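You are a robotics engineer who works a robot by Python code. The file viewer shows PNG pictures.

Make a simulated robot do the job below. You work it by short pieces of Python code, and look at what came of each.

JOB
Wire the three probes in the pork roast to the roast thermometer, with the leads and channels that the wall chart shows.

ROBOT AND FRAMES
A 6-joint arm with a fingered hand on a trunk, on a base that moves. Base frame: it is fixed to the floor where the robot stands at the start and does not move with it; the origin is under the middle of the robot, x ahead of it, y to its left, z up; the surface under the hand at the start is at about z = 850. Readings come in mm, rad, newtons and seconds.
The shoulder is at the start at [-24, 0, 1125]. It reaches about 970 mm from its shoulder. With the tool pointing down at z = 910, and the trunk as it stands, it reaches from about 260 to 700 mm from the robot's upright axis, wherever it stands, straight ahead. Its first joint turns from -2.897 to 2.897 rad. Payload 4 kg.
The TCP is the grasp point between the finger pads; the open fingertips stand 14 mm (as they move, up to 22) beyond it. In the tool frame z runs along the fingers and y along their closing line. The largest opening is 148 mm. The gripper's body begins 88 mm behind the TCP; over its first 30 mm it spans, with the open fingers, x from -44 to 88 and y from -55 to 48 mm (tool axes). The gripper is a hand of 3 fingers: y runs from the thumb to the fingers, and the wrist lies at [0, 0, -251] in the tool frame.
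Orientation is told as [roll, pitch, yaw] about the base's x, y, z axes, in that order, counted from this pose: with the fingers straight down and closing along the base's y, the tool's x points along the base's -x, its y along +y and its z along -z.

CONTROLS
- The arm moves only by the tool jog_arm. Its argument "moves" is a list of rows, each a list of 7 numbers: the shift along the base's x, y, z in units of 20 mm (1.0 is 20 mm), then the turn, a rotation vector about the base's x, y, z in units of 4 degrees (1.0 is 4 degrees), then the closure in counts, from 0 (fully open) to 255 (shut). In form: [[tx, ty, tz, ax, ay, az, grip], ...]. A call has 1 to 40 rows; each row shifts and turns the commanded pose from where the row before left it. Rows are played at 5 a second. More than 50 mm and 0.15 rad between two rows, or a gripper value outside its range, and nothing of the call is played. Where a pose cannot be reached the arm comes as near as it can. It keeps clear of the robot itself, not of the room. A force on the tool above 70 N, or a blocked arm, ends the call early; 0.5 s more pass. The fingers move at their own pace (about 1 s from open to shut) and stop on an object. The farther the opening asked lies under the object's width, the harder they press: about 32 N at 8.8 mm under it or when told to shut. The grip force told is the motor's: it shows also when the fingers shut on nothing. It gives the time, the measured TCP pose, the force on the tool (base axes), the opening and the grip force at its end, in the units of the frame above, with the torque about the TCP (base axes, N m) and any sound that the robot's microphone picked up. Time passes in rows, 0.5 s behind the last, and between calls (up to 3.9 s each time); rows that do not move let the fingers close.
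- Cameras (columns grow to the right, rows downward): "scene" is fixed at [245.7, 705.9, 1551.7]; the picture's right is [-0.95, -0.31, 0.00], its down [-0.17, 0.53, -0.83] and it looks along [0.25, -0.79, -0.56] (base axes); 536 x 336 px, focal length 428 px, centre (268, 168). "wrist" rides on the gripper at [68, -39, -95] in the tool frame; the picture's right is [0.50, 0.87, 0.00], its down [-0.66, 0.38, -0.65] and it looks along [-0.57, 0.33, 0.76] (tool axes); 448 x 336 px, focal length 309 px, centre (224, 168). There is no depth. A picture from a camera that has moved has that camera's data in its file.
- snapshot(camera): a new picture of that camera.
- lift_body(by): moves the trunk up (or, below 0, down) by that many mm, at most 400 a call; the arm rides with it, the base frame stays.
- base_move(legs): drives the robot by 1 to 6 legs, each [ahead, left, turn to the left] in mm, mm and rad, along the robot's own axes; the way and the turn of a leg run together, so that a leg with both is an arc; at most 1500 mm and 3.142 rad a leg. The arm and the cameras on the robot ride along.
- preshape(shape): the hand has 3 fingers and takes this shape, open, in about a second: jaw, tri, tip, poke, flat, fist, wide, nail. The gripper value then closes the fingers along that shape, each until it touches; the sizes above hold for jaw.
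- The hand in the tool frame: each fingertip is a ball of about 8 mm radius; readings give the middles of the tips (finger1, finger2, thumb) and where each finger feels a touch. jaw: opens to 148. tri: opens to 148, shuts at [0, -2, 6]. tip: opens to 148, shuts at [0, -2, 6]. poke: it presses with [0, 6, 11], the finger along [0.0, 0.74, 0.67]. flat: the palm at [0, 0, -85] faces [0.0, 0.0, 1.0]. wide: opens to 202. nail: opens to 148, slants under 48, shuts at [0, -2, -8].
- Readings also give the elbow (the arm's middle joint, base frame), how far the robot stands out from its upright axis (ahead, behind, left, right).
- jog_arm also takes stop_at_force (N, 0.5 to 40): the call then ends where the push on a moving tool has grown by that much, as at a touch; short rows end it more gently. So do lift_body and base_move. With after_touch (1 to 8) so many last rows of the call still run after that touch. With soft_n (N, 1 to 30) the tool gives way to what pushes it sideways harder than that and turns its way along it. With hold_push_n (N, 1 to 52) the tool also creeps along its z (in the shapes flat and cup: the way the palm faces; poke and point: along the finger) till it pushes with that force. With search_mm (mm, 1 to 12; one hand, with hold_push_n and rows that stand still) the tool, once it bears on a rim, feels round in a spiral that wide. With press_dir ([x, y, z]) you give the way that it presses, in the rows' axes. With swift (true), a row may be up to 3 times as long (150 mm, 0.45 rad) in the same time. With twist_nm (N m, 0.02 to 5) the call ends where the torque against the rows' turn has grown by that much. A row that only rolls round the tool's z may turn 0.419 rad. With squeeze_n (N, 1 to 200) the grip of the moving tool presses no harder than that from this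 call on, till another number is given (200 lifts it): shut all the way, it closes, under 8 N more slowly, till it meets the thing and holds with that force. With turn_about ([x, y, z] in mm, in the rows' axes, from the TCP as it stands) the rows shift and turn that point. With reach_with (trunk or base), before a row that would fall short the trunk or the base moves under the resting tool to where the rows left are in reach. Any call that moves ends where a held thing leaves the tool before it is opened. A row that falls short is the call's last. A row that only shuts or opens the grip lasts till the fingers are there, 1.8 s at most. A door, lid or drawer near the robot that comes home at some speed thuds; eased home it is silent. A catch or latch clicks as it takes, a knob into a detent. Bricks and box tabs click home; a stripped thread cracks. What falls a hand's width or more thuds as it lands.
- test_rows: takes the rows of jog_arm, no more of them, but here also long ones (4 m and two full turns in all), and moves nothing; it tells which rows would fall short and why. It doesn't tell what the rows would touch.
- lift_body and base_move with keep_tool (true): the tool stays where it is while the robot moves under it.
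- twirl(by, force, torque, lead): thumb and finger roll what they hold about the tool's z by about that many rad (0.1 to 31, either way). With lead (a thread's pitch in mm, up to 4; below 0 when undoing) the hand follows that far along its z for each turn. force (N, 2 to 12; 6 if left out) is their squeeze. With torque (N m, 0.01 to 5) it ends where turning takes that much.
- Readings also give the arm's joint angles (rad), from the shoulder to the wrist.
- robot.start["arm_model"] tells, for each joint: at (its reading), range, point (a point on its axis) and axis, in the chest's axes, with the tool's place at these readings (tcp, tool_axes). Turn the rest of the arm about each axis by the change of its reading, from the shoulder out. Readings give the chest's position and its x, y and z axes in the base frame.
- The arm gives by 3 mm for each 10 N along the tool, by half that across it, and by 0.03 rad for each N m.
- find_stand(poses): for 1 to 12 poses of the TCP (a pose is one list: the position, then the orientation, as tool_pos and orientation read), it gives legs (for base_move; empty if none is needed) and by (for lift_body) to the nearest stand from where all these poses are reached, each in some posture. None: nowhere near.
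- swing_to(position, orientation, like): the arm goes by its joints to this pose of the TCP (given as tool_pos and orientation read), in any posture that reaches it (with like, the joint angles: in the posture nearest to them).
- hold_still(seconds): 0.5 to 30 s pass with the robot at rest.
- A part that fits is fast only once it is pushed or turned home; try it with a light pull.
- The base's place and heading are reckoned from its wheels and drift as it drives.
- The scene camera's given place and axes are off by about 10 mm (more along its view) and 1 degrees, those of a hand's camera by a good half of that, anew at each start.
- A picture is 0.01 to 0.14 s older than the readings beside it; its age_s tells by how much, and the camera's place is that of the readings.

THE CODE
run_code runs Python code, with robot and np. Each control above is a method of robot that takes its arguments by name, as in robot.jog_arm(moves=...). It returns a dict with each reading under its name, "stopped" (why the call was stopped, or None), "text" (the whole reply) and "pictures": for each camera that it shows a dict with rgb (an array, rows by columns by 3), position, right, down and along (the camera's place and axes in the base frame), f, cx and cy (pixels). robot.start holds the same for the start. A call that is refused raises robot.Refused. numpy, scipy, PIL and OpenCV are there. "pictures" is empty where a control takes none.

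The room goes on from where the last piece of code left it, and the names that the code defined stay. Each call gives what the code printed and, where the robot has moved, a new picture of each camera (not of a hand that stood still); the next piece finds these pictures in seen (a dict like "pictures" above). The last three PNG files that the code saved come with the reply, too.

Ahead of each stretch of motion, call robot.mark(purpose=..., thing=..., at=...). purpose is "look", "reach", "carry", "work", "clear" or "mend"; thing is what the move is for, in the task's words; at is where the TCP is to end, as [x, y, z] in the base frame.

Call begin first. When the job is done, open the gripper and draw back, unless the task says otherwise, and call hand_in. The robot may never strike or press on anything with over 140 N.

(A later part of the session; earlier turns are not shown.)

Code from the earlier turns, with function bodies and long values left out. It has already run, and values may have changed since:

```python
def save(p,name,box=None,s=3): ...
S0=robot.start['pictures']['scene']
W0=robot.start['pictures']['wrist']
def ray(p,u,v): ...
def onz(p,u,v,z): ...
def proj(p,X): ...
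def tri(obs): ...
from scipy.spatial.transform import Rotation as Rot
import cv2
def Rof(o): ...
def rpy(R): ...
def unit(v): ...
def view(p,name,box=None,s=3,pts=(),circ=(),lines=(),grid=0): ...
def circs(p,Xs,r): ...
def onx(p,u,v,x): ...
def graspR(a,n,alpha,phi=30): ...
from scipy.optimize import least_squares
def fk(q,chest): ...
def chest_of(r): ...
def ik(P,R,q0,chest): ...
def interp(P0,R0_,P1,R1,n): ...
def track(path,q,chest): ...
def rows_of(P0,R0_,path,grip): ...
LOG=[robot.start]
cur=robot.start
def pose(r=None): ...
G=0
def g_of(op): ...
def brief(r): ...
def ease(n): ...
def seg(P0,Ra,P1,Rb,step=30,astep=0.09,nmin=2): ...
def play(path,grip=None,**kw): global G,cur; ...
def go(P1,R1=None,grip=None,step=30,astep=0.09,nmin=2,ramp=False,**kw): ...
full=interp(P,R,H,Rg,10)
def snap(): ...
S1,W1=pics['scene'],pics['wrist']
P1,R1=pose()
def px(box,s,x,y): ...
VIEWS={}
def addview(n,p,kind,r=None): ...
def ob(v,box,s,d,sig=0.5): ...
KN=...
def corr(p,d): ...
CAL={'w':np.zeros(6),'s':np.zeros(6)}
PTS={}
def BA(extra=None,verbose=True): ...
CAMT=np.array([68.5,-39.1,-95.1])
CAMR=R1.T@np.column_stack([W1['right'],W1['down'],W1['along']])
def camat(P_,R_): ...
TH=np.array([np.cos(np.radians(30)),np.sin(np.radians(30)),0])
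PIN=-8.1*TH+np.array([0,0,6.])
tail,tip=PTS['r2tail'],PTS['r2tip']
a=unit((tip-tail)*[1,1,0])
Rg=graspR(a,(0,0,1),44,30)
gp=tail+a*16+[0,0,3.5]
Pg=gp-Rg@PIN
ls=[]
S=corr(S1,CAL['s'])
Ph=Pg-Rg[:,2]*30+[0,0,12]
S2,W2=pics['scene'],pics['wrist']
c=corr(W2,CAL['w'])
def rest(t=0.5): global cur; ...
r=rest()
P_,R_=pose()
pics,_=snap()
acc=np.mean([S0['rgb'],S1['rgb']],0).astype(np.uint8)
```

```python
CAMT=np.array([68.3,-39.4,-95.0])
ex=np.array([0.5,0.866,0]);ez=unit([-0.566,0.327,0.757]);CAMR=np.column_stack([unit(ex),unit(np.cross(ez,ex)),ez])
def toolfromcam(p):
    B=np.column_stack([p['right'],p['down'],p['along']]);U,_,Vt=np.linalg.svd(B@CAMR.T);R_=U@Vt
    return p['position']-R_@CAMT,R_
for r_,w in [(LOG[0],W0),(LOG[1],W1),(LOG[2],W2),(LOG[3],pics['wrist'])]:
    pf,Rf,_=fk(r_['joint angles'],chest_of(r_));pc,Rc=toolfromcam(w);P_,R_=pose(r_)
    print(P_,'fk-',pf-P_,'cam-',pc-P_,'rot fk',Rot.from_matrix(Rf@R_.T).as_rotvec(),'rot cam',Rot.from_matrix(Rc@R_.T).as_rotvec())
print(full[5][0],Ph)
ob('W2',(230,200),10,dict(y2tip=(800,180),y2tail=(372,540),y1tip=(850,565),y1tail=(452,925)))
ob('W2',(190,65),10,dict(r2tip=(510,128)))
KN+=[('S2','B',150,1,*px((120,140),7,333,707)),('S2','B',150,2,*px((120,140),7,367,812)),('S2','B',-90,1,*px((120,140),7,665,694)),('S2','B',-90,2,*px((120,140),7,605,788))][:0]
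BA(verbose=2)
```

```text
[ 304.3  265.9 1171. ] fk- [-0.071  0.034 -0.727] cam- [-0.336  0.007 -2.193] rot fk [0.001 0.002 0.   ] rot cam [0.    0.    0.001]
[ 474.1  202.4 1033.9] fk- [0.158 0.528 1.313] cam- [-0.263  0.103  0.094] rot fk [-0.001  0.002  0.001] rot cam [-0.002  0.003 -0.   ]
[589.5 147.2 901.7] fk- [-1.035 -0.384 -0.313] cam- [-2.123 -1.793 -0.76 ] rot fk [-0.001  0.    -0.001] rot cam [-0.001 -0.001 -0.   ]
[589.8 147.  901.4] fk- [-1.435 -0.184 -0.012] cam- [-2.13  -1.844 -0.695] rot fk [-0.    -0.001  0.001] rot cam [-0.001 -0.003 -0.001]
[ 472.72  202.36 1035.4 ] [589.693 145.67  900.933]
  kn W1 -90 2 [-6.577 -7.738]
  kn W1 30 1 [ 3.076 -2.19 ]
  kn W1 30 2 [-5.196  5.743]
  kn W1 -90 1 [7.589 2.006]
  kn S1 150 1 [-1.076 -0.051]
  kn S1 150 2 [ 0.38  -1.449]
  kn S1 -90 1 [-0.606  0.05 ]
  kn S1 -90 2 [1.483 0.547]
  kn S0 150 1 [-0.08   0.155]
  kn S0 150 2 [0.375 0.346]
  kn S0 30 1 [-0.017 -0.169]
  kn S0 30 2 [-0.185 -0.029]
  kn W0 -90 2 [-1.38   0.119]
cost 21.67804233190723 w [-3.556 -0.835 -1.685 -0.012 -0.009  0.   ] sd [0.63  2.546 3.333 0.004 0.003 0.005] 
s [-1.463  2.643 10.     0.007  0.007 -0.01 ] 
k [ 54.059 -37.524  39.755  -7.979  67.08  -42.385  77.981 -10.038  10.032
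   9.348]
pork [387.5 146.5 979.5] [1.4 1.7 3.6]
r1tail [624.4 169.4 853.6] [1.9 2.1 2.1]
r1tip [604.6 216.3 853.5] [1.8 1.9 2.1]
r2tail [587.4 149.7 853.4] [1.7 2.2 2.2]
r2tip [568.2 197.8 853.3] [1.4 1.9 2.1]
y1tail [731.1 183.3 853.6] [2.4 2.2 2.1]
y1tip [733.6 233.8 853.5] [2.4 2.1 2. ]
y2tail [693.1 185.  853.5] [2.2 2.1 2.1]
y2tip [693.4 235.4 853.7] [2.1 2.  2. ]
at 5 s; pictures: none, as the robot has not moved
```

```python
def fused(r,w=None):
    P_,R_=pose(r);pf,Rf,_=fk(r['joint angles'],chest_of(r));Ps=[P_,pf];Rs=[R_,Rf]
    if w is not None:
        pc,Rc=toolfromcam(w);Ps.append(pc);Rs.append(Rc)
    return np.mean(Ps,0),Rot.from_matrix(Rs).mean().as_matrix()
def mkview(n,w,r):
    P_,R_=fused(r,w);B=R_@CAMR
    q=dict(w);q['position']=P_+R_@CAMT;q['right'],q['down'],q['along']=B.T
    VIEWS[n]=(q,'w',P_,R_)
for n,w,r_ in [('W0',W0,LOG[0]),('W1',W1,LOG[1]),('W2',W2,LOG[3])]: mkview(n,w,r_)
BA(verbose=1)
NOW=VIEWS['W2'][2:]
def play(path,grip=None,**kw):
    global cur,G,NOW
    P0,Ra=NOW
    if grip is None: grip=G
    g=list(grip) if np.ndim(grip) else [grip]*len(path)
    r=robot.jog_arm(moves=rows_of(P0,Ra,path,g),**kw)
    cur=r;G=g[-1];LOG.append(r);brief(r);NOW=fused(r);print('log',len(LOG)-1,'fused',NOW[0].round(1),'aim',path[-1][0].round(1))
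    return r
def go(P1,R1=None,grip=None,step=30,astep=0.09,nmin=2,ramp=False,**kw):
    P0,Ra=NOW
    path=seg(P0,Ra,np.array(P1,float),Ra if R1 is None else R1,step,astep,nmin)
    if ramp and grip is not None: grip=list(np.linspace(G,grip,len(path)+1)[1:])
    return play(path,grip,**kw)
def look(n):
    global NOW
    pics,_=snap();mkview('W'+n,pics['wrist'],cur);NOW=VIEWS['W'+n][2:]
    VIEWS['S'+n]=(pics['scene'],'s',*NOW);print('pose',NOW[0].round(1))
    return cam('S'+n),cam('W'+n)
def cam(v): return corr(VIEWS[v][0],CAL[VIEWS[v][1]])
tail,tip=PTS['r2tail'],PTS['r2tip'];a=unit((tip-tail)*[1,1,0]);mid=(tail+tip)/2
Rg=graspR(a,(0,0,1),44,30)
PIN=-8.35*TH+np.array([0,0,6.])
gp=mid-a*9+[0,0,4]
Pg=gp-Rg@PIN;print(mid,a,Pg)
P0,Ra=NOW
wp=Pg+[0,0,12]-a*3
path=[(P0+(wp-P0)*k/4,Rg) for k in range(1,5)]+[(wp+(Pg+[0,0,-3]-wp)*k/6,Rg) for k in range(1,7)]
r=play(path,g_of(25),stop_at_force=3)
S3,W3=look('3')
view(W3,'a.png',(150,70,330,240),6,grid=10,pts=[proj(W3,PTS[k]) for k in PTS])
view(S3,'b.png',(150,230,230,310),12,grid=10)
```

```text
cost 21.16592299503658 w [-3.548  0.062 -3.051 -0.012 -0.009 -0.   ] sd [0.625 2.602 3.441 0.004 0.003 0.005] 
s [-0.263 -1.887  8.949  0.004  0.005 -0.009] 
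k [ 54.042 -39.413  39.926  -9.898  67.041 -46.015  77.978 -13.759  10.163
   9.395]
pork [387.9 146.3 981.5] [1.4 1.8 3.6]
r1tail [625.6 169.4 855.1] [1.9 2.2 2.2]
r1tip [605.7 216.3 855. ] [1.8 2.  2.1]
r2tail [588.4 149.5 854.9] [1.7 2.2 2.2]
r2tip [569.5 197.8 854.8] [1.4 2.  2.1]
y1tail [732.5 183.4 855.1] [2.4 2.2 2.1]
y1tip [735. 234. 855.] [2.4 2.1 2.1]
y2tail [694.4 185.1 855.1] [2.1 2.2 2.1]
y2tip [694.8 235.6 855.2] [2.1 2.  2.1]
[578.975 173.642 854.829] [-0.365  0.931 -0.   ] [581.717 166.644 869.004]
t: 8.0
tool_pos: [583.3, 165.6, 871.0]
orientation: [0.478, 0.677, -0.509]
wrist_force: [0.4, 0.3, 1.0]
torque: [0.01, 0.02, -0.01]
gripper_width: 24.9
grip_force: 0.1
fingertips: [[17.0, 10.1, 5.9], [-16.9, 9.9, 6.1], [-0.3, -19.9, 6.4]]
touch: [-, -, [-4.7, -20.5, 15.8]]
joint angles: [0.007, 1.11, 0.0, 0.934, 0.752, 1.395, -1.203]
joints allow a turn about the tool's z of: [4.189, -1.745]
trunk travel left (down, up): [-275.0, 42.0]
chest position: [-53.9, 0.4, 1129.9]
stopped in row 10: the force on the tool changed by as much as was asked; the commanded pose now lies on the row's line, as far along as the tool got
log 4 fused [583.  165.1 871.4] aim [581.7 166.6 866. ]
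pose [582.9 165.  870.7]
at 8 s; pictures: scene, wrist, a.png, b.png
```

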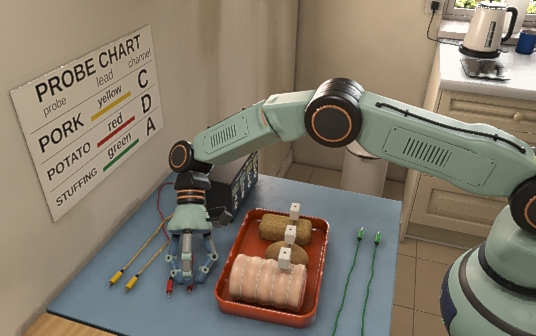

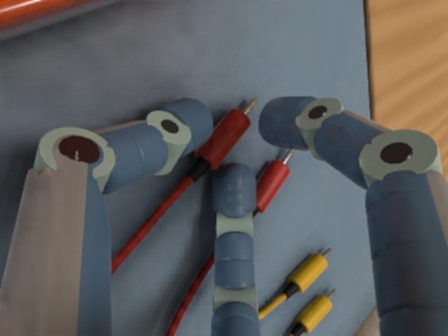

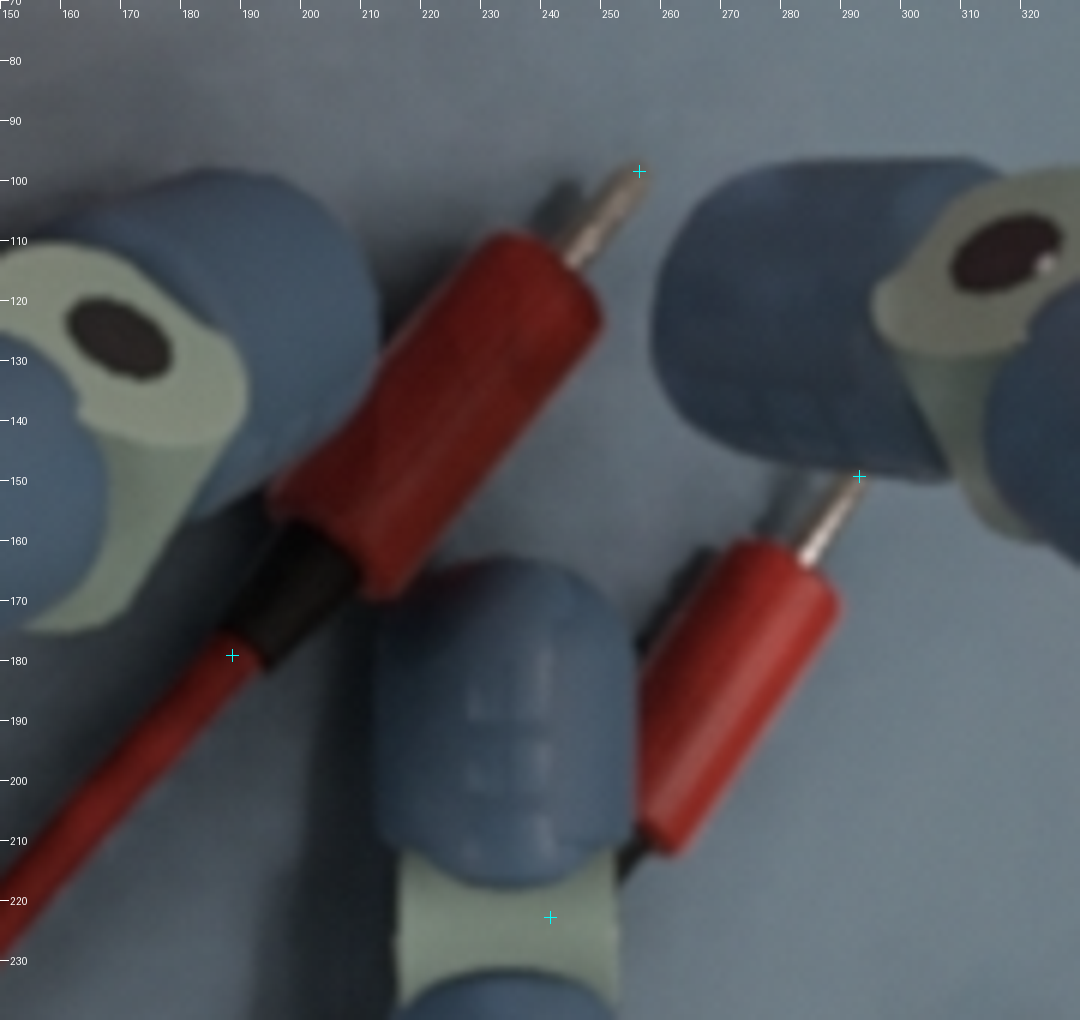

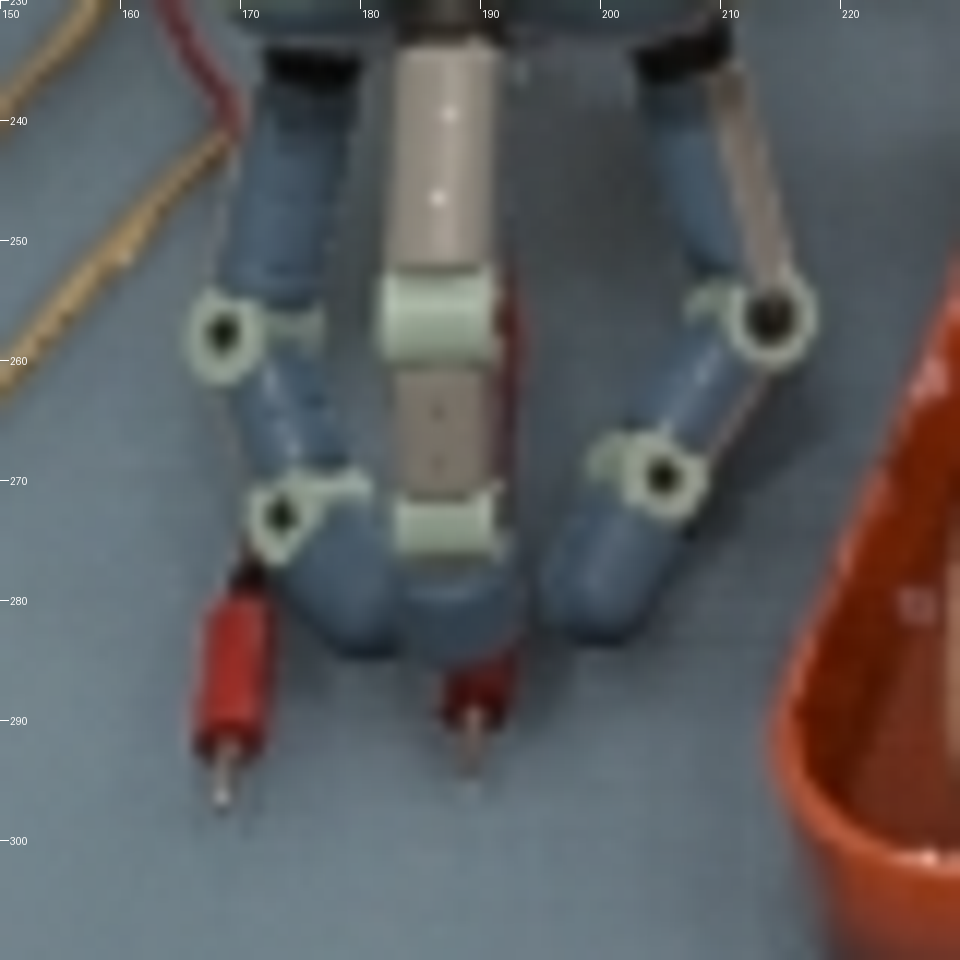

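```python
ob('W3',(150,70),6,dict(r2tip=(640,170),r2tail=(243,650),y2tip=None and 0) if False else dict(r2tip=(640,170),r2tail=(243,650)))
BA(extra=lambda X:np.array([(X['r2tail'][2]-855)/0.6]))
W3=cam('W3')
def cyl(c,p0,p1,r,n=24):
    # silhouette polygon of a cylinder
    a=unit(p1-p0);u=unit(np.cross(a,[0.1,0.2,1]));v=np.cross(a,u)
    r0,r1=(r,r) if np.isscalar(r) else r
    th=np.linspace(0,2*np.pi,n,endpoint=False);ring=np.outer(np.cos(th),u)+np.outer(np.sin(th),v)
    pts=np.array([proj(c,x) for x in np.r_[p0+ring*r0,p1+ring*r1]],np.float32)
    h=cv2.convexHull(pts)[:,0];return [tuple(x) for x in np.r_[h,h[:1]]]
LB,LP,LT,RB=28.,13.5,10.,5.5
def plugdraw(c,front,a):
    return [cyl(c,front-a*LB,front,RB),cyl(c,front,front+a*LP,1.75),cyl(c,front-a*(LB+LT),front-a*LB,(2.6,3.8))]
ls=[]
for k in ('r2','r1','y2','y1'):
    t0,t1=PTS[k+'tail'],PTS[k+'tip'];aa=unit(t1-t0);print(k,np.linalg.norm(t1-t0))
    ls+=plugdraw(W3,(t0+t1)/2+aa*((LB+LP+LT)/2-LP),aa)
P_,R_=NOW
tips=[P_+R_@np.array(t) for t in cur['fingertips']]
view(W3,'a.png',(150,70,350,336),5,grid=10,lines=ls,circ=circs(W3,tips,9.7))
tail,tip=PTS['r2tail'],PTS['r2tip'];a=unit((tip-tail)*[1,1,0]);s_=np.cross([0,0,1],a)
for t in tips+[P_+R_@PIN]: print((t-tail)@a,(t-tail)@s_,t[2]-tail[2])
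```

```text
cost 21.825820288556887 w [-3.763 -0.037 -2.817 -0.012 -0.007 -0.001] sd [0.524 1.908 1.96  0.004 0.002 0.005] 
s [ 0.143 -2.238  9.107  0.003  0.005 -0.01 ] 
k [ 53.975 -39.185  39.952  -9.669  67.015 -46.015  77.929 -13.734  10.142
   9.375]
pork [388.  146.5 981.4] [1.4 1.3 2.7]
r1tail [625.6 169.9 854.9] [1.8 1.2 1. ]
r1tip [605.7 216.7 854.9] [1.7 1.1 1. ]
r2tail [588.3 150.2 855. ] [1.5 1.2 0.6]
r2tip [569.5 198.  854.5] [1.3 1.1 0.9]
y1tail [732.6 183.9 854.9] [2.2 1.3 0.9]
y1tip [735.1 234.5 854.9] [2.2 1.2 0.9]
y2tail [694.5 185.6 854.9] [2.  1.2 0.9]
y2tip [694.9 236.1 855. ] [2.  1.1 0.9]
r2 51.31575975632369
r1 50.93373648668615
y2 50.52942626768361
y1 50.674750238384135
33.619139152576174 -0.8244844501617783 25.87915303832017
13.265976084878874 -17.409062833718735 4.431763617241927
13.368523648845427 16.69979416487525 3.916634267864538
14.241653189587606 -0.3942461583014719 5.500977337320819
at 8 s; pictures: a.png
```

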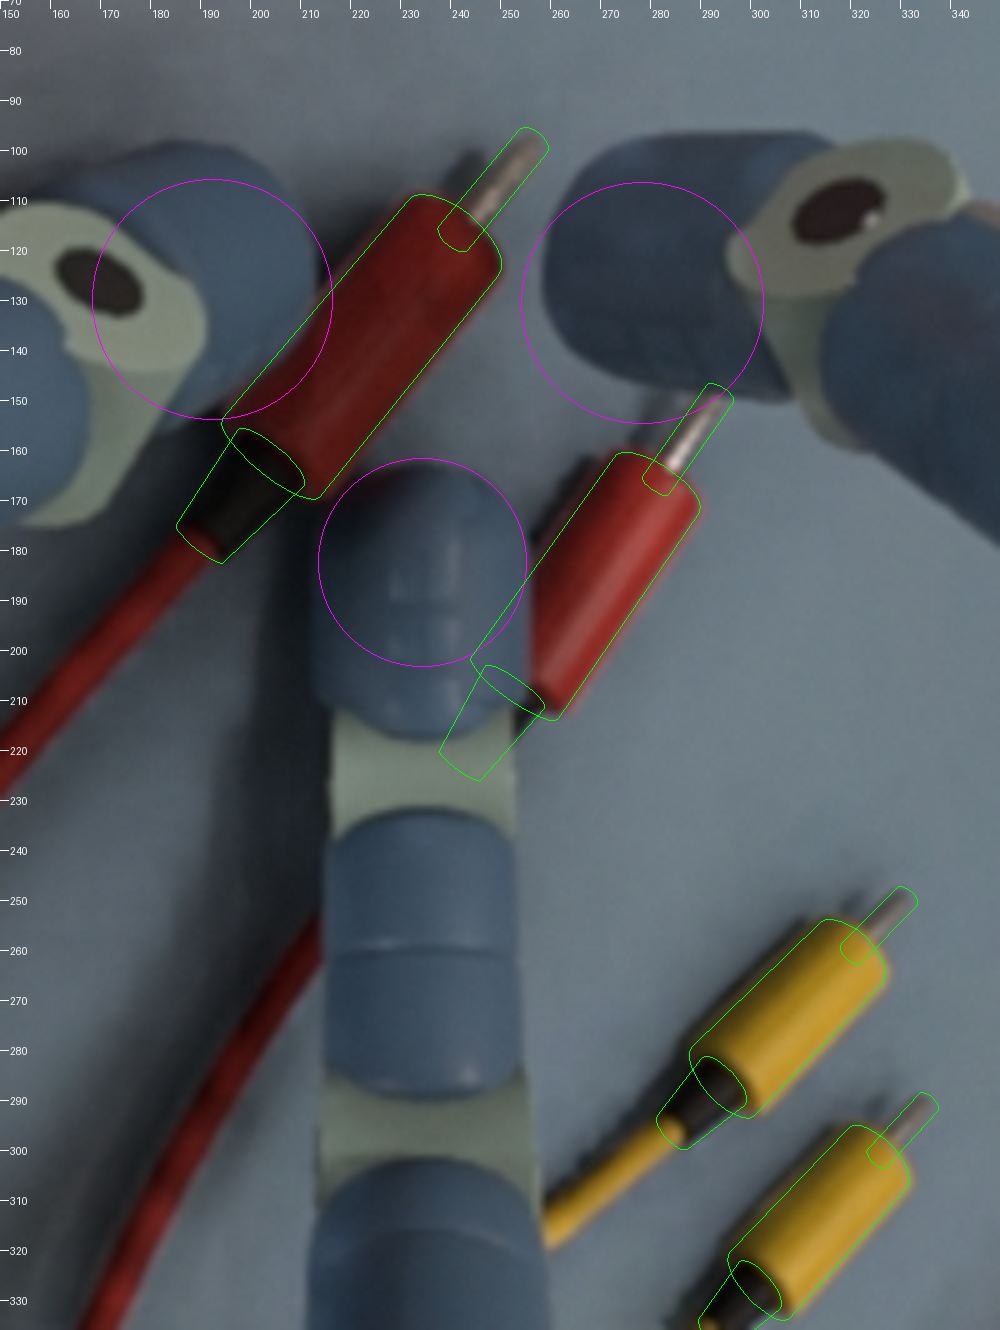

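```python
P_,R_=NOW
d=a*2.6+s_*0.3
path=[(P_+d+[0,0,0.2],R_),(P_+d+[0,0,-0.8],R_),(P_+d+[0,0,-1.8],R_),(P_+d+[0,0,-1.8],R_),(P_+d+[0,0,-1.8],R_)]
r=play(path,[g_of(25),g_of(21),g_of(16),255,255])
S4,W4=look('4')
view(W4,'a.png',(150,70,330,240),6,grid=10,lines=plugdraw(W4,tip-a*LP,a))
view(S4,'b.png',(150,230,230,310),12,grid=10)
```

```text
t: 9.4
tool_pos: [581.1, 166.6, 869.7]
orientation: [0.48, 0.677, -0.508]
wrist_force: [1.0, 0.7, 2.4]
mean force: [0.17, -0.11, 2.45]
torque: [0.01, -0.02, -0.02]
gripper_width: 13.3
grip_force: 0.1
fingertips: [[10.4, 5.3, 6.4], [-8.5, 7.6, 4.7], [0.0, -17.2, 4.8]]
touch: [-, [-9.1, -0.1, 6.7], [-4.1, -17.1, 14.8]]
joint angles: [0.003, 1.108, 0.0, 0.942, 0.754, 1.388, -1.206]
joints allow a turn about the tool's z of: [4.189, -1.745]
trunk travel left (down, up): [-275.0, 42.0]
chest position: [-53.8, 0.5, 1129.9]
log 5 fused [581.4 167.  870.2] aim [581.7 167.3 868.9]
pose [581.1 166.5 869.9]
at 9 s; pictures: scene, wrist, a.png, b.png
```

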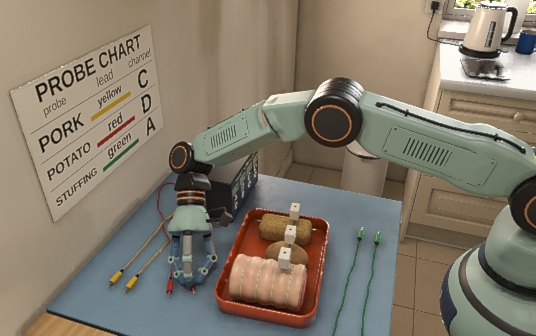

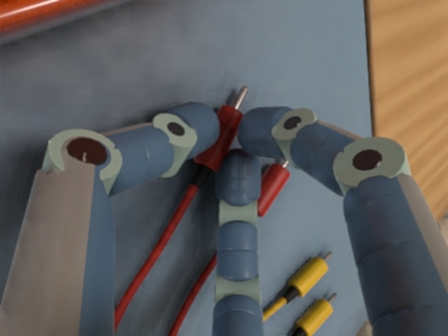

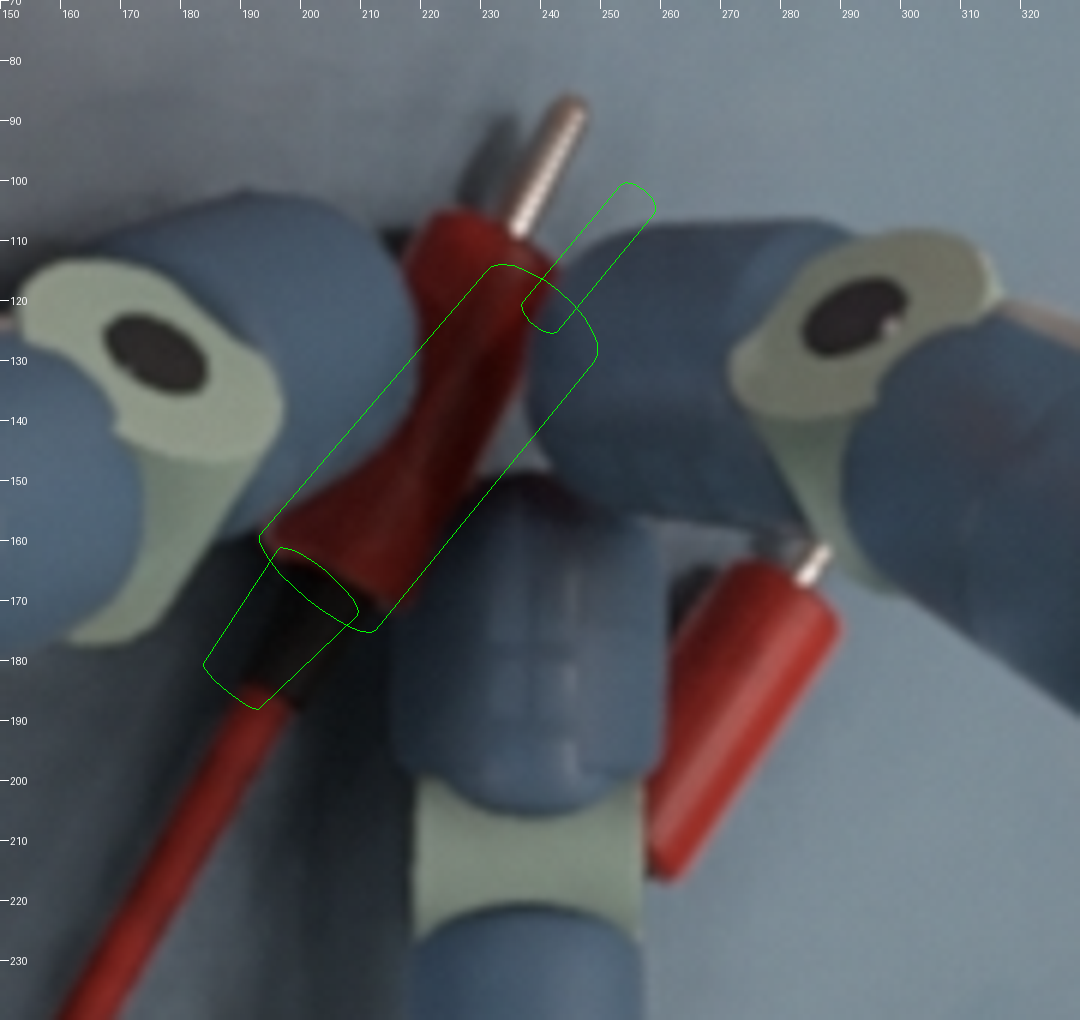

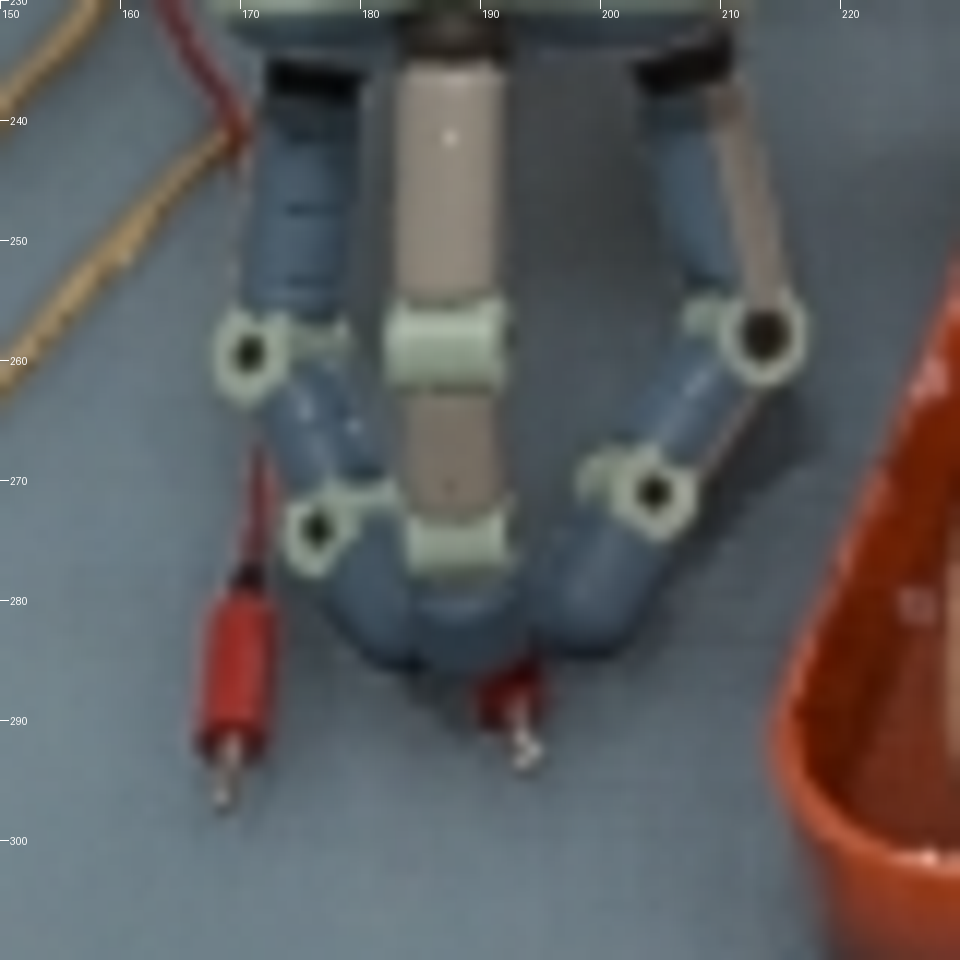

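```python
r=rest(1.5);brief(r)
S5,W5=look('5')
view(W5,'a.png',(150,70,330,240),6,grid=10)
view(S5,'b.png',(150,230,230,310),12,grid=10)
```

```text
t: 10.9
tool_pos: [580.9, 166.6, 870.0]
orientation: [0.48, 0.677, -0.508]
wrist_force: [0.3, 0.7, 2.4]
mean force: [0.02, -0.23, 3.28]
torque: [0.02, 0.03, 0.02]
gripper_width: 4.6
grip_force: 4.9
fingertips: [[5.7, 0.3, 5.3], [-4.0, 6.3, 6.6], [0.2, -12.7, 5.0]]
touch: [-, -, [-2.3, -8.6, 6.6]]
joint angles: [0.003, 1.108, 0.0, 0.942, 0.754, 1.388, -1.206]
trunk travel left (down, up): [-275.0, 42.0]
chest position: [-54.0, 0.4, 1129.9]
pose [580.9 166.5 870.1]
at 11 s; pictures: scene, wrist, a.png, b.png
```

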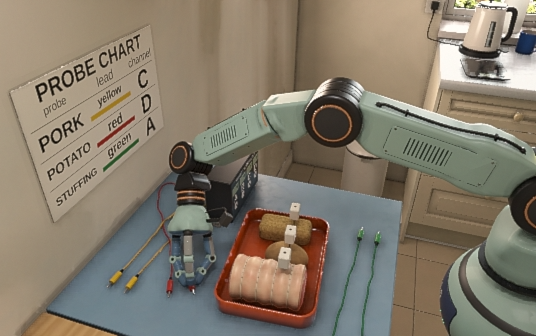

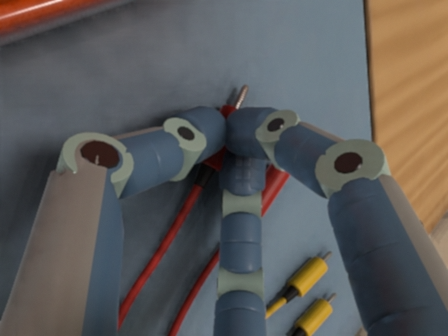

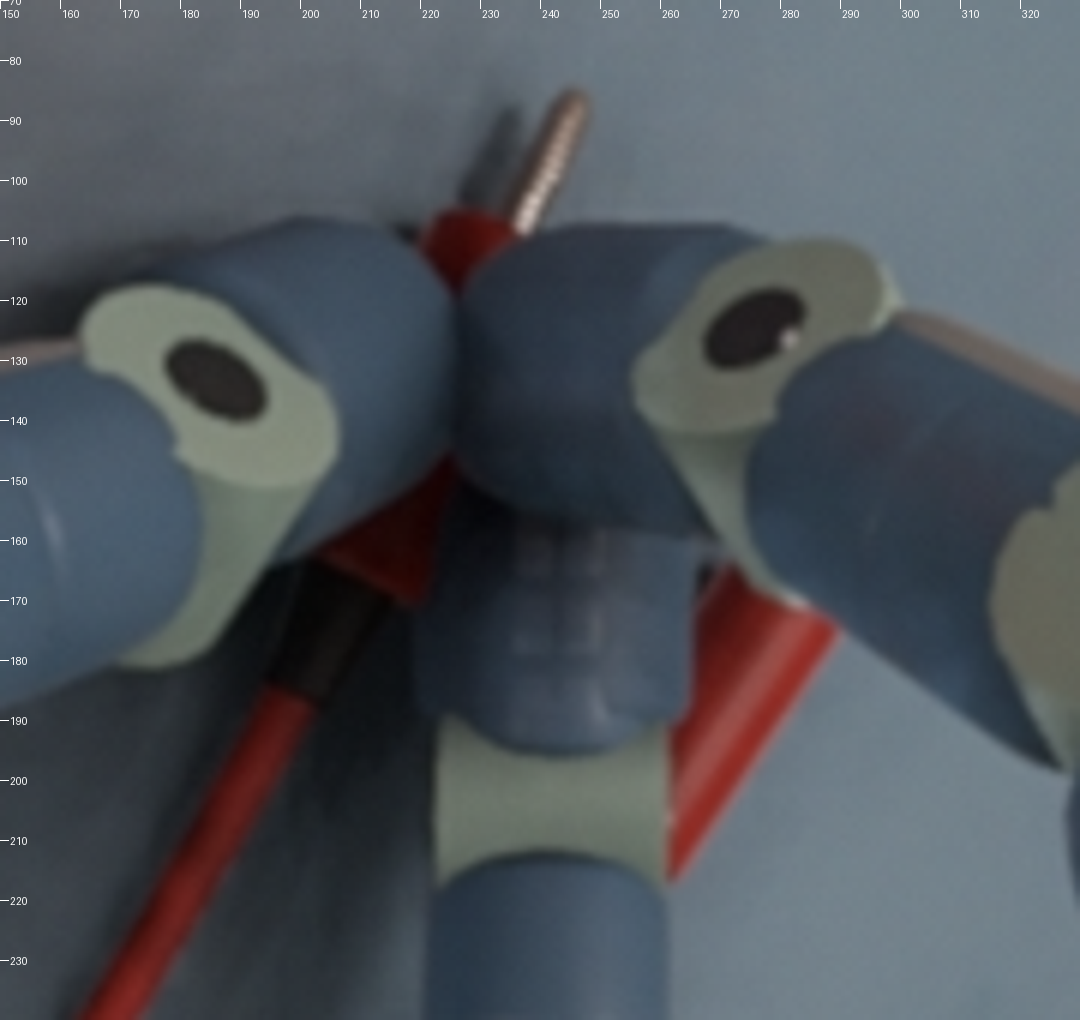

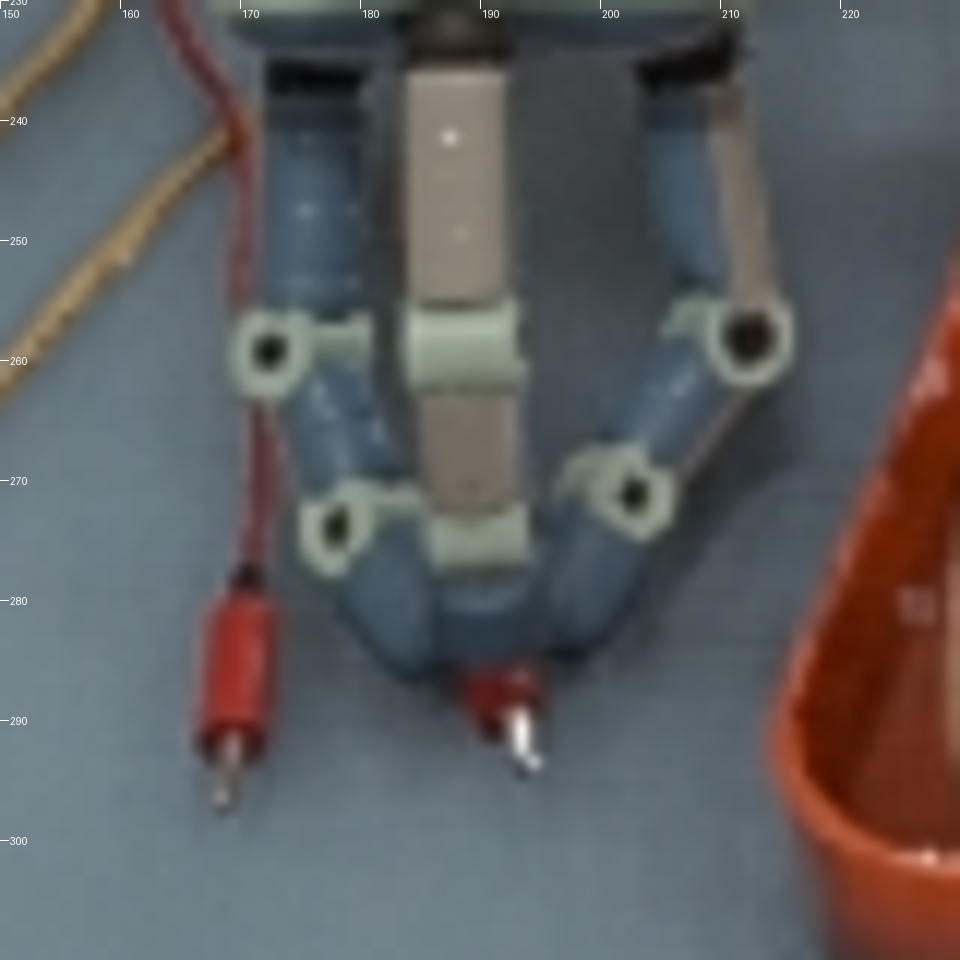

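```python
from scipy.ndimage import map_coordinates, gaussian_filter
READ={'W0':LOG[0],'W1':LOG[1],'W2':LOG[3],'W3':LOG[4],'W4':LOG[5],'W5':LOG[6]}
def dotfit(p,u,v,r):
    g=p['rgb'].astype(float).mean(2);yy,xx=np.mgrid[:g.shape[0],:g.shape[1]]
    m=((xx+.5-u)**2+(yy+.5-v)**2<r*r);lo,hi=np.percentile(g[m],[5,85]);th=(lo+hi)/2
    k=(m&(g<th)).astype(np.uint8);cs,_=cv2.findContours(k,cv2.RETR_EXTERNAL,cv2.CHAIN_APPROX_NONE)
    c=cv2.convexHull(max(cs,key=cv2.contourArea));M=cv2.moments(c);return M['m10']/M['m00']+.5,M['m01']/M['m00']+.5
DOT={}
for v,d in {'W1':{(2,2):(152.7,119),(0,2):(333.7,105),(0,1):(414,149)},'W2':{(2,2):(162,123),(0,2):(326.5,109),(0,1):(405,150)},'W3':{(2,2):(170,126),(0,2):(317.5,112),(0,1):(396,153)},'W4':{(2,2):(176,129),(0,2):(292.5,122.7),(0,1):(367,160)},'W5':{(2,2):(186,133),(0,2):(275.5,124.5),(0,1):(349,162)}}.items():
    for k,(u,w) in d.items():
        DOT[v,k]=dotfit(VIEWS[v][0],u,w,11.5 if k[1]==2 else 20);print(v,k,np.round(DOT[v,k],1))
view(VIEWS['W1'][0],'a.png',(110,75,380,240),4,grid=10,pts=[DOT[k] for k in DOT if k[0]=='W1'])
view(VIEWS['W2'][0],'b.png',(110,75,380,240),4,grid=10,pts=[DOT[k] for k in DOT if k[0]=='W2'])
```

```text
W1 (2, 2) [152.9 119. ]
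W1 (0, 2) [333.7 105.5]
W1 (0, 1) [414.1 149.8]
W2 (2, 2) [162.9 123.2]
W2 (0, 2) [326.2 109.1]
W2 (0, 1) [407.1 151.1]
W3 (2, 2) [170.1 126.6]
W3 (0, 2) [317.5 112.4]
W3 (0, 1) [396.1 153.1]
W4 (2, 2) [176.1 129. ]
W4 (0, 2) [292.3 122.9]
W4 (0, 1) [367.1 159.9]
W5 (2, 2) [186.  133.4]
W5 (0, 2) [275.5 124.9]
W5 (0, 1) [348.  162.9]
at 11 s; pictures: a.png, b.png
```

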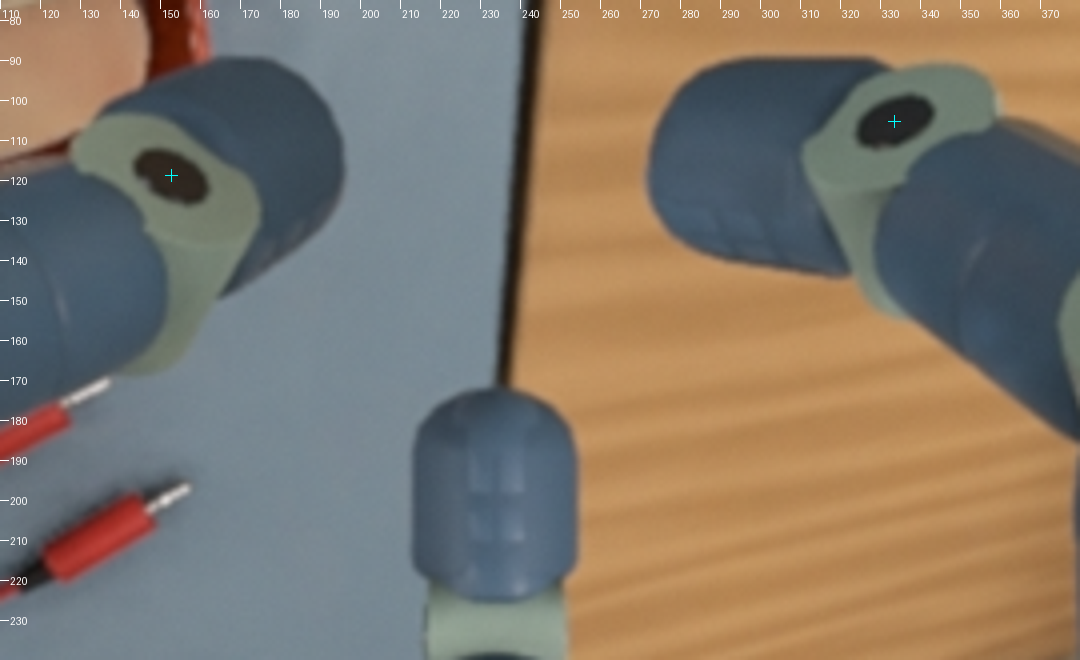

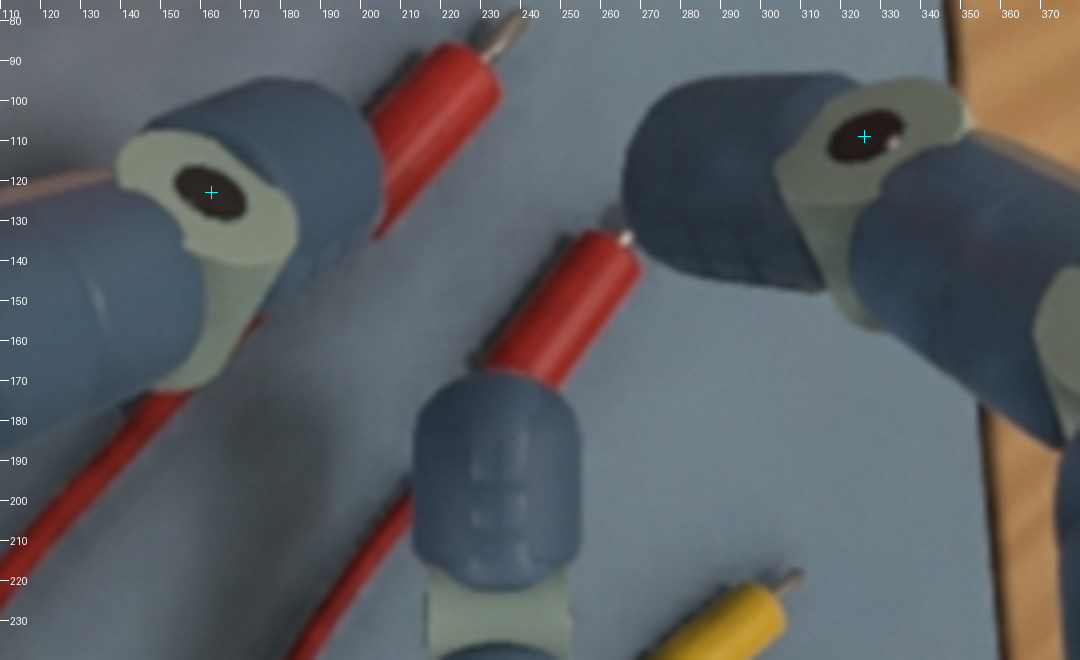

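```python
EDG={('W1',2):[(105,105),(150,82),(200,63),(240,58),(280,66),(315,92),(337,130),(345,170),(335,205),(300,240),(260,268),(230,290)],
('W1',0):[(865,59),(800,59),(740,59),(700,70),(668,102),(650,145),(647,185),(658,220),(690,250),(740,264),(800,271),(840,276)],
('W1',1):[(413,560),(413,500),(415,455),(430,420),(460,397),(495,389),(530,396),(560,420),(576,455),(578,500),(578,560)],
('W2',2):[(160,118),(210,94),(260,79),(300,80),(340,98),(370,130),(384,175),(380,215),(350,250),(310,278),(280,303)],
('W2',0):[(835,73),(780,73),(720,76),(675,88),(643,120),(626,165),(623,200),(680,272),(740,282),(810,291)],
('W2',1):[(414,545),(414,490),(416,435),(432,402),(465,377),(498,370),(535,378),(565,402),(579,440),(581,490),(581,545)]}
EDG={k:np.array([px((110,75),4,*q) for q in v]) for k,v in EDG.items()}
EDG['W3',2]=np.array([px((150,70),6,*q) for q in [(110,205),(160,182),(215,169),(270,175),(325,208),(365,260),(381,320),(372,385),(330,440),(270,480),(210,515)]])
EDG['W3',0]=np.array([px((150,70),6,*q) for q in [(960,157),(870,158),(790,161),(720,183),(675,230),(652,300),(660,380),(700,432),(770,462),(850,473),(930,482)]])
EDG['W3',1]=np.array([px((150,70),6,*q) for q in [(376,810),(376,720),(380,660),(405,605),(450,568),(505,556),(565,570),(612,612),(635,670),(637,740),(637,810)]])
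AZ=np.radians([30,150,-90])
_i=np.arange(1500)+.5;_ph=np.arccos(1-2*_i/1500);_th=np.pi*(1+5**.5)*_i
US=np.c_[np.cos(_ph),np.sin(_ph)*np.cos(_th),np.sin(_ph)*np.sin(_th)]
_t=np.linspace(0,2*np.pi,72,endpoint=False);US=np.r_[US,np.c_[0*_t+1e-4,np.cos(_t),np.sin(_t)]]
def tipframe(i,beta):
    er=np.array([np.cos(AZ[i]),np.sin(AZ[i]),0]);z=np.array([0,0,1.]);d=np.cos(beta)*z-np.sin(beta)*er;n=np.sin(beta)*z+np.cos(beta)*er
    return np.column_stack([d,n,np.cross(z,er)])
def tippts(sh):
    e,h,w,rf,on=sh;U=US[US[:,0]>0];q=np.sqrt(((h-rf)*U[:,1])**2+((w-rf)*U[:,2])**2)+1e-9
    A=np.c_[0*q+e-rf,(h-rf)**2*U[:,1]/q+on,(w-rf)**2*U[:,2]/q]+rf*U
    B=A[-72:].copy();B[:,0]=-16
    return np.r_[A,B]
def projN(c,X):
    r=X-c['position'];z=r@c['along'];return np.c_[c['cx']+c['f']*(r@c['right'])/z,c['cy']+c['f']*(r@c['down'])/z]
def toolcam(cal): return corr(dict(position=CAMT,right=CAMR[:,0],down=CAMR[:,1],along=CAMR[:,2],f=308.6,cx=224.,cy=168.),cal)
from scipy.spatial import ConvexHull
def sdist(pts,q):
    H=ConvexHull(pts);return (q@H.equations[:,:2].T+H.equations[:,2]).max(1)
keys=list(EDG)
def ffit(x,rep=False):
    c=toolcam(np.r_[x[:3],CAL['w'][3:]]);sh=x[3:8];L3,hw=x[8:10];per=x[10:].reshape(-1,4);r=[(x[:3]-CAL['w'][:3])/[0.6,2,2],(per[:,1:]/0.45).ravel(),[(hw-9.4)/1]]
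    T=tippts(sh)
    for (v,i),p in zip(keys,per):
        F=tipframe(i,p[0]);m=np.array(READ[v]['fingertips'][i])+p[1:]
        e=sdist(projN(c,m+T@F.T),EDG[v,i]);r.append(e/0.5)
        if (v,(i,2)) in DOT:
            k=m-F[:,0]*L3+F[:,1]*sh[4]+F[:,2]*hw*(1 if i==2 else -1);r.append((proj(c,k)-DOT[v,(i,2)])/0.6)
        if rep: print(v,i,np.degrees(p[0]).round(1),p[1:],np.abs(e).max().round(2),r[-1] if i!=1 else '')
    b={k:p[0] for k,p in zip(keys,per)}
    r.append([(b[v,0]-b[v,1])/0.05 for v in ('W1','W2','W3')])
    return np.concatenate([np.ravel(a) for a in r])
x0=np.r_[CAL['w'][:3],8,9,10,7,0,20,9.4,np.tile([0.7,0,0,0],len(keys))]
sf=least_squares(ffit,x0,diff_step=None,loss='soft_l1');ffit(sf.x,True)
print(sf.cost,'cam',sf.x[:3],'e,h,w,rf,on',sf.x[3:8],'L3,hw',sf.x[8:10],np.sqrt(np.diag(np.linalg.pinv(sf.jac.T@sf.jac)))[:10])
```

```text
W1 2 25.1 [ 0.081 -0.541  1.496] 1.27 [-4.824 -0.996]
W1 0 48.5 [ 0.052 -0.227  0.259] 1.01 [-0.51  -0.131]
W1 1 47.7 [-0.465  0.359 -0.88 ] 0.23 
W2 2 27.0 [ 0.202 -0.093  0.975] 1.19 [-3.227 -0.698]
W2 0 49.0 [-0.449  0.119 -0.395] 0.51 [-0.138  0.603]
W2 1 48.7 [0.276 0.687 0.01 ] 0.3 
W3 2 28.7 [ 0.211  0.334 -0.006] 0.84 [-1.245 -0.298]
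W3 0 49.6 [ 0.155 -0.699 -0.036] 0.49 [-0.79   0.049]
W3 1 48.0 [-0.166 -0.082 -0.604] 0.64 
48.62540715327678 cam [-3.756  1.635  1.324] e,h,w,rf,on [7.961 9.627 9.579 9.102 1.026] L3,hw [18.262  5.371] [0.302 1.05  5.213 1.16  0.41  0.414 0.513 1.421 1.678 0.313]
at 11 s; pictures: none, as the robot has not moved
```

```python
def rel(v,tipuv,tailuv,suv):
    W=cam('W'+v);S=cam('S'+v)
    T,e=tri([(W,*tipuv),(S,*suv)]);print(v,'tip',T,e,'tip on z',onz(W,*tipuv,855),'tail on z',onz(W,*tailuv,855),'len',np.linalg.norm(onz(W,*tipuv,855)-onz(W,*tailuv,855)))
    t0=onz(W,*tailuv,855);aa=unit(onz(W,*tipuv,855)-t0);ss=np.cross([0,0,1],aa);P_,R_=VIEWS['W'+v][2:]
    print('az',np.degrees(np.arctan2(aa[1],aa[0])))
    rd=READ['W'+v]
    for i,t in enumerate(rd['fingertips']):
        X=P_+R_@np.array(t)-t0;print('  middle',i,np.array([X@aa,X@ss,X[2]]).round(1))
    for t in rd['touch']:
        if t is not None and not isinstance(t,str):
            X=P_+R_@np.array(t)-t0;print('  touch',np.array([X@aa,X@ss,X[2]]).round(1))
print(LOG[5]['touch'])
rel('3',px((150,70),6,640,170),px((150,70),6,243,650),px((150,230),12,470,778))
rel('4',(245.5,86.3),(195.3,185.8),px((150,230),12,525,762))
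rel('5',(245.5,85.3),(198.3,185.3),px((150,230),12,528,762))
r=rest(1.0);brief(r)
```

```text
[None, [-9.1, -0.1, 6.7], [-4.1, -17.1, 14.8]]
3 tip [569.339 198.406 853.997] [array([-0.3, -0.5]), array([-0.1, -0.1])] tip on z [569.32 197.62 855.  ] tail on z [588.345 150.472 855.   ] len 50.84139558690264
az 111.97470673747678
  middle 0 [33.4 -1.  25.9]
  middle 1 [ 12.9 -17.4   4.5]
  middle 2 [13.3 16.7  3.9]
  touch [17.2 15.  -5.5]
4 tip [560.387 193.482 855.181] [array([0.9, 1.5]), array([0.4, 0.1])] tip on z [559.652 193.33  855.   ] tail on z [590.438 152.624 855.   ] len 51.037065886174126
az 127.10056215777189
  middle 0 [29.1 -3.8 18.9]
  middle 1 [ 14.6 -11.6   9.1]
  middle 2 [18.4 14.1  5.4]
  touch [14.9 -5.   4.6]
  touch [22.5 10.8 -4. ]
5 tip [559.752 193.538 855.475] [array([0.9, 1.5]), array([0.4, 0.1])] tip on z [559.071 193.631 855.   ] tail on z [590.911 154.181 855.   ] len 50.6957728362502
az 128.90695869896572
  middle 0 [23.7  0.3 15.1]
  middle 1 [17.9 -8.4 10.3]
  middle 2 [18.7 10.9  7.2]
  touch [18.2  6.   6. ]
t: 11.9
tool_pos: [581.5, 165.2, 870.3]
orientation: [0.48, 0.677, -0.508]
wrist_force: [0.6, -1.0, 4.6]
mean force: [0.2, -0.09, 4.12]
torque: [0.02, 0.04, -0.03]
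gripper_width: 1.8
grip_force: 4.7
fingertips: [[6.0, -0.7, 6.5], [-4.6, 6.6, 7.3], [0.2, -12.7, 5.0]]
touch: [-, -, [-1.8, -6.8, 6.7]]
joint angles: [0.005, 1.108, 0.0, 0.942, 0.754, 1.389, -1.206]
trunk travel left (down, up): [-275.0, 42.0]
chest position: [-54.1, 0.3, 1129.9]
at 12 s; pictures: scene, wrist
```

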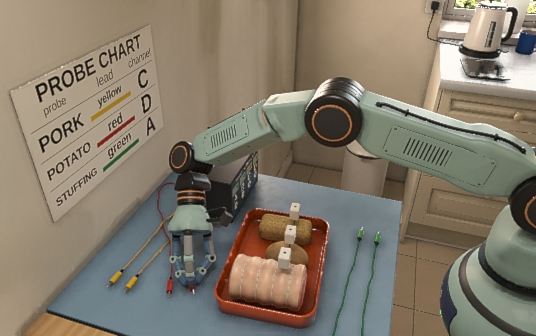

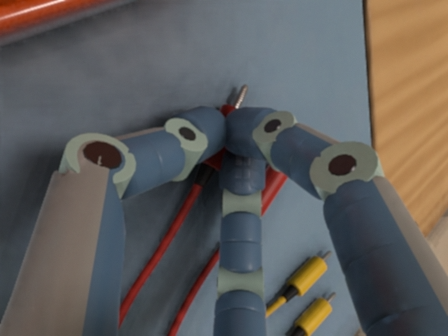

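```python
robot.mark(purpose='mend',thing='red lead, first plug',at=[582,166,869])
P_,R_=NOW
az=np.radians(122);a=np.array([np.cos(az),np.sin(az),0])
Rg=graspR(a,(0,0,1),44,30)
PIN=-7.6*TH+np.array([0,0,6.])
a5=np.array([np.cos(np.radians(128.9)),np.sin(np.radians(128.9)),0])
gp=np.array([590.9,154.2,855])+a5*18
Pg=gp-Rg@PIN;Pg[2]=872.3;print(Pg)
path=[(P_+[0,0,1.5],R_),(P_+[0,0,2.5],R_),(P_+[0,0,2.5],R_)]+seg(P_+[0,0,2.5],R_,Pg,Rg,nmin=3)
r=play(path,g_of(24))
S6,W6=look('6');READ['W6']=cur
view(W6,'a.png',(150,70,330,240),6,grid=10)
view(S6,'b.png',(150,230,230,310),12,grid=10)
```

```text
[579.086 169.025 872.3  ]
t: 13.5
tool_pos: [579.0, 169.1, 871.3]
orientation: [0.474, 0.668, -0.319]
wrist_force: [0.8, -1.6, 2.9]
torque: [-0.05, 0.05, 0.0]
gripper_width: 24.9
grip_force: 0.0
fingertips: [[16.4, 9.7, 6.2], [-16.8, 9.8, 6.6], [0.2, -20.5, 5.7]]
touch: [-, -, [-4.8, -24.0, 15.0]]
joint angles: [-0.024, 1.222, 0.0, 0.684, 0.66, 1.581, -1.22]
joints allow a turn about the tool's z of: [4.189, -1.745]
trunk travel left (down, up): [-275.0, 42.0]
chest position: [-53.9, 0.3, 1129.9]
log 8 fused [579.4 169.2 871.7] aim [579.1 169.  872.3]
pose [579.1 168.8 871.1]
at 14 s; pictures: scene, wrist, a.png, b.png
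```

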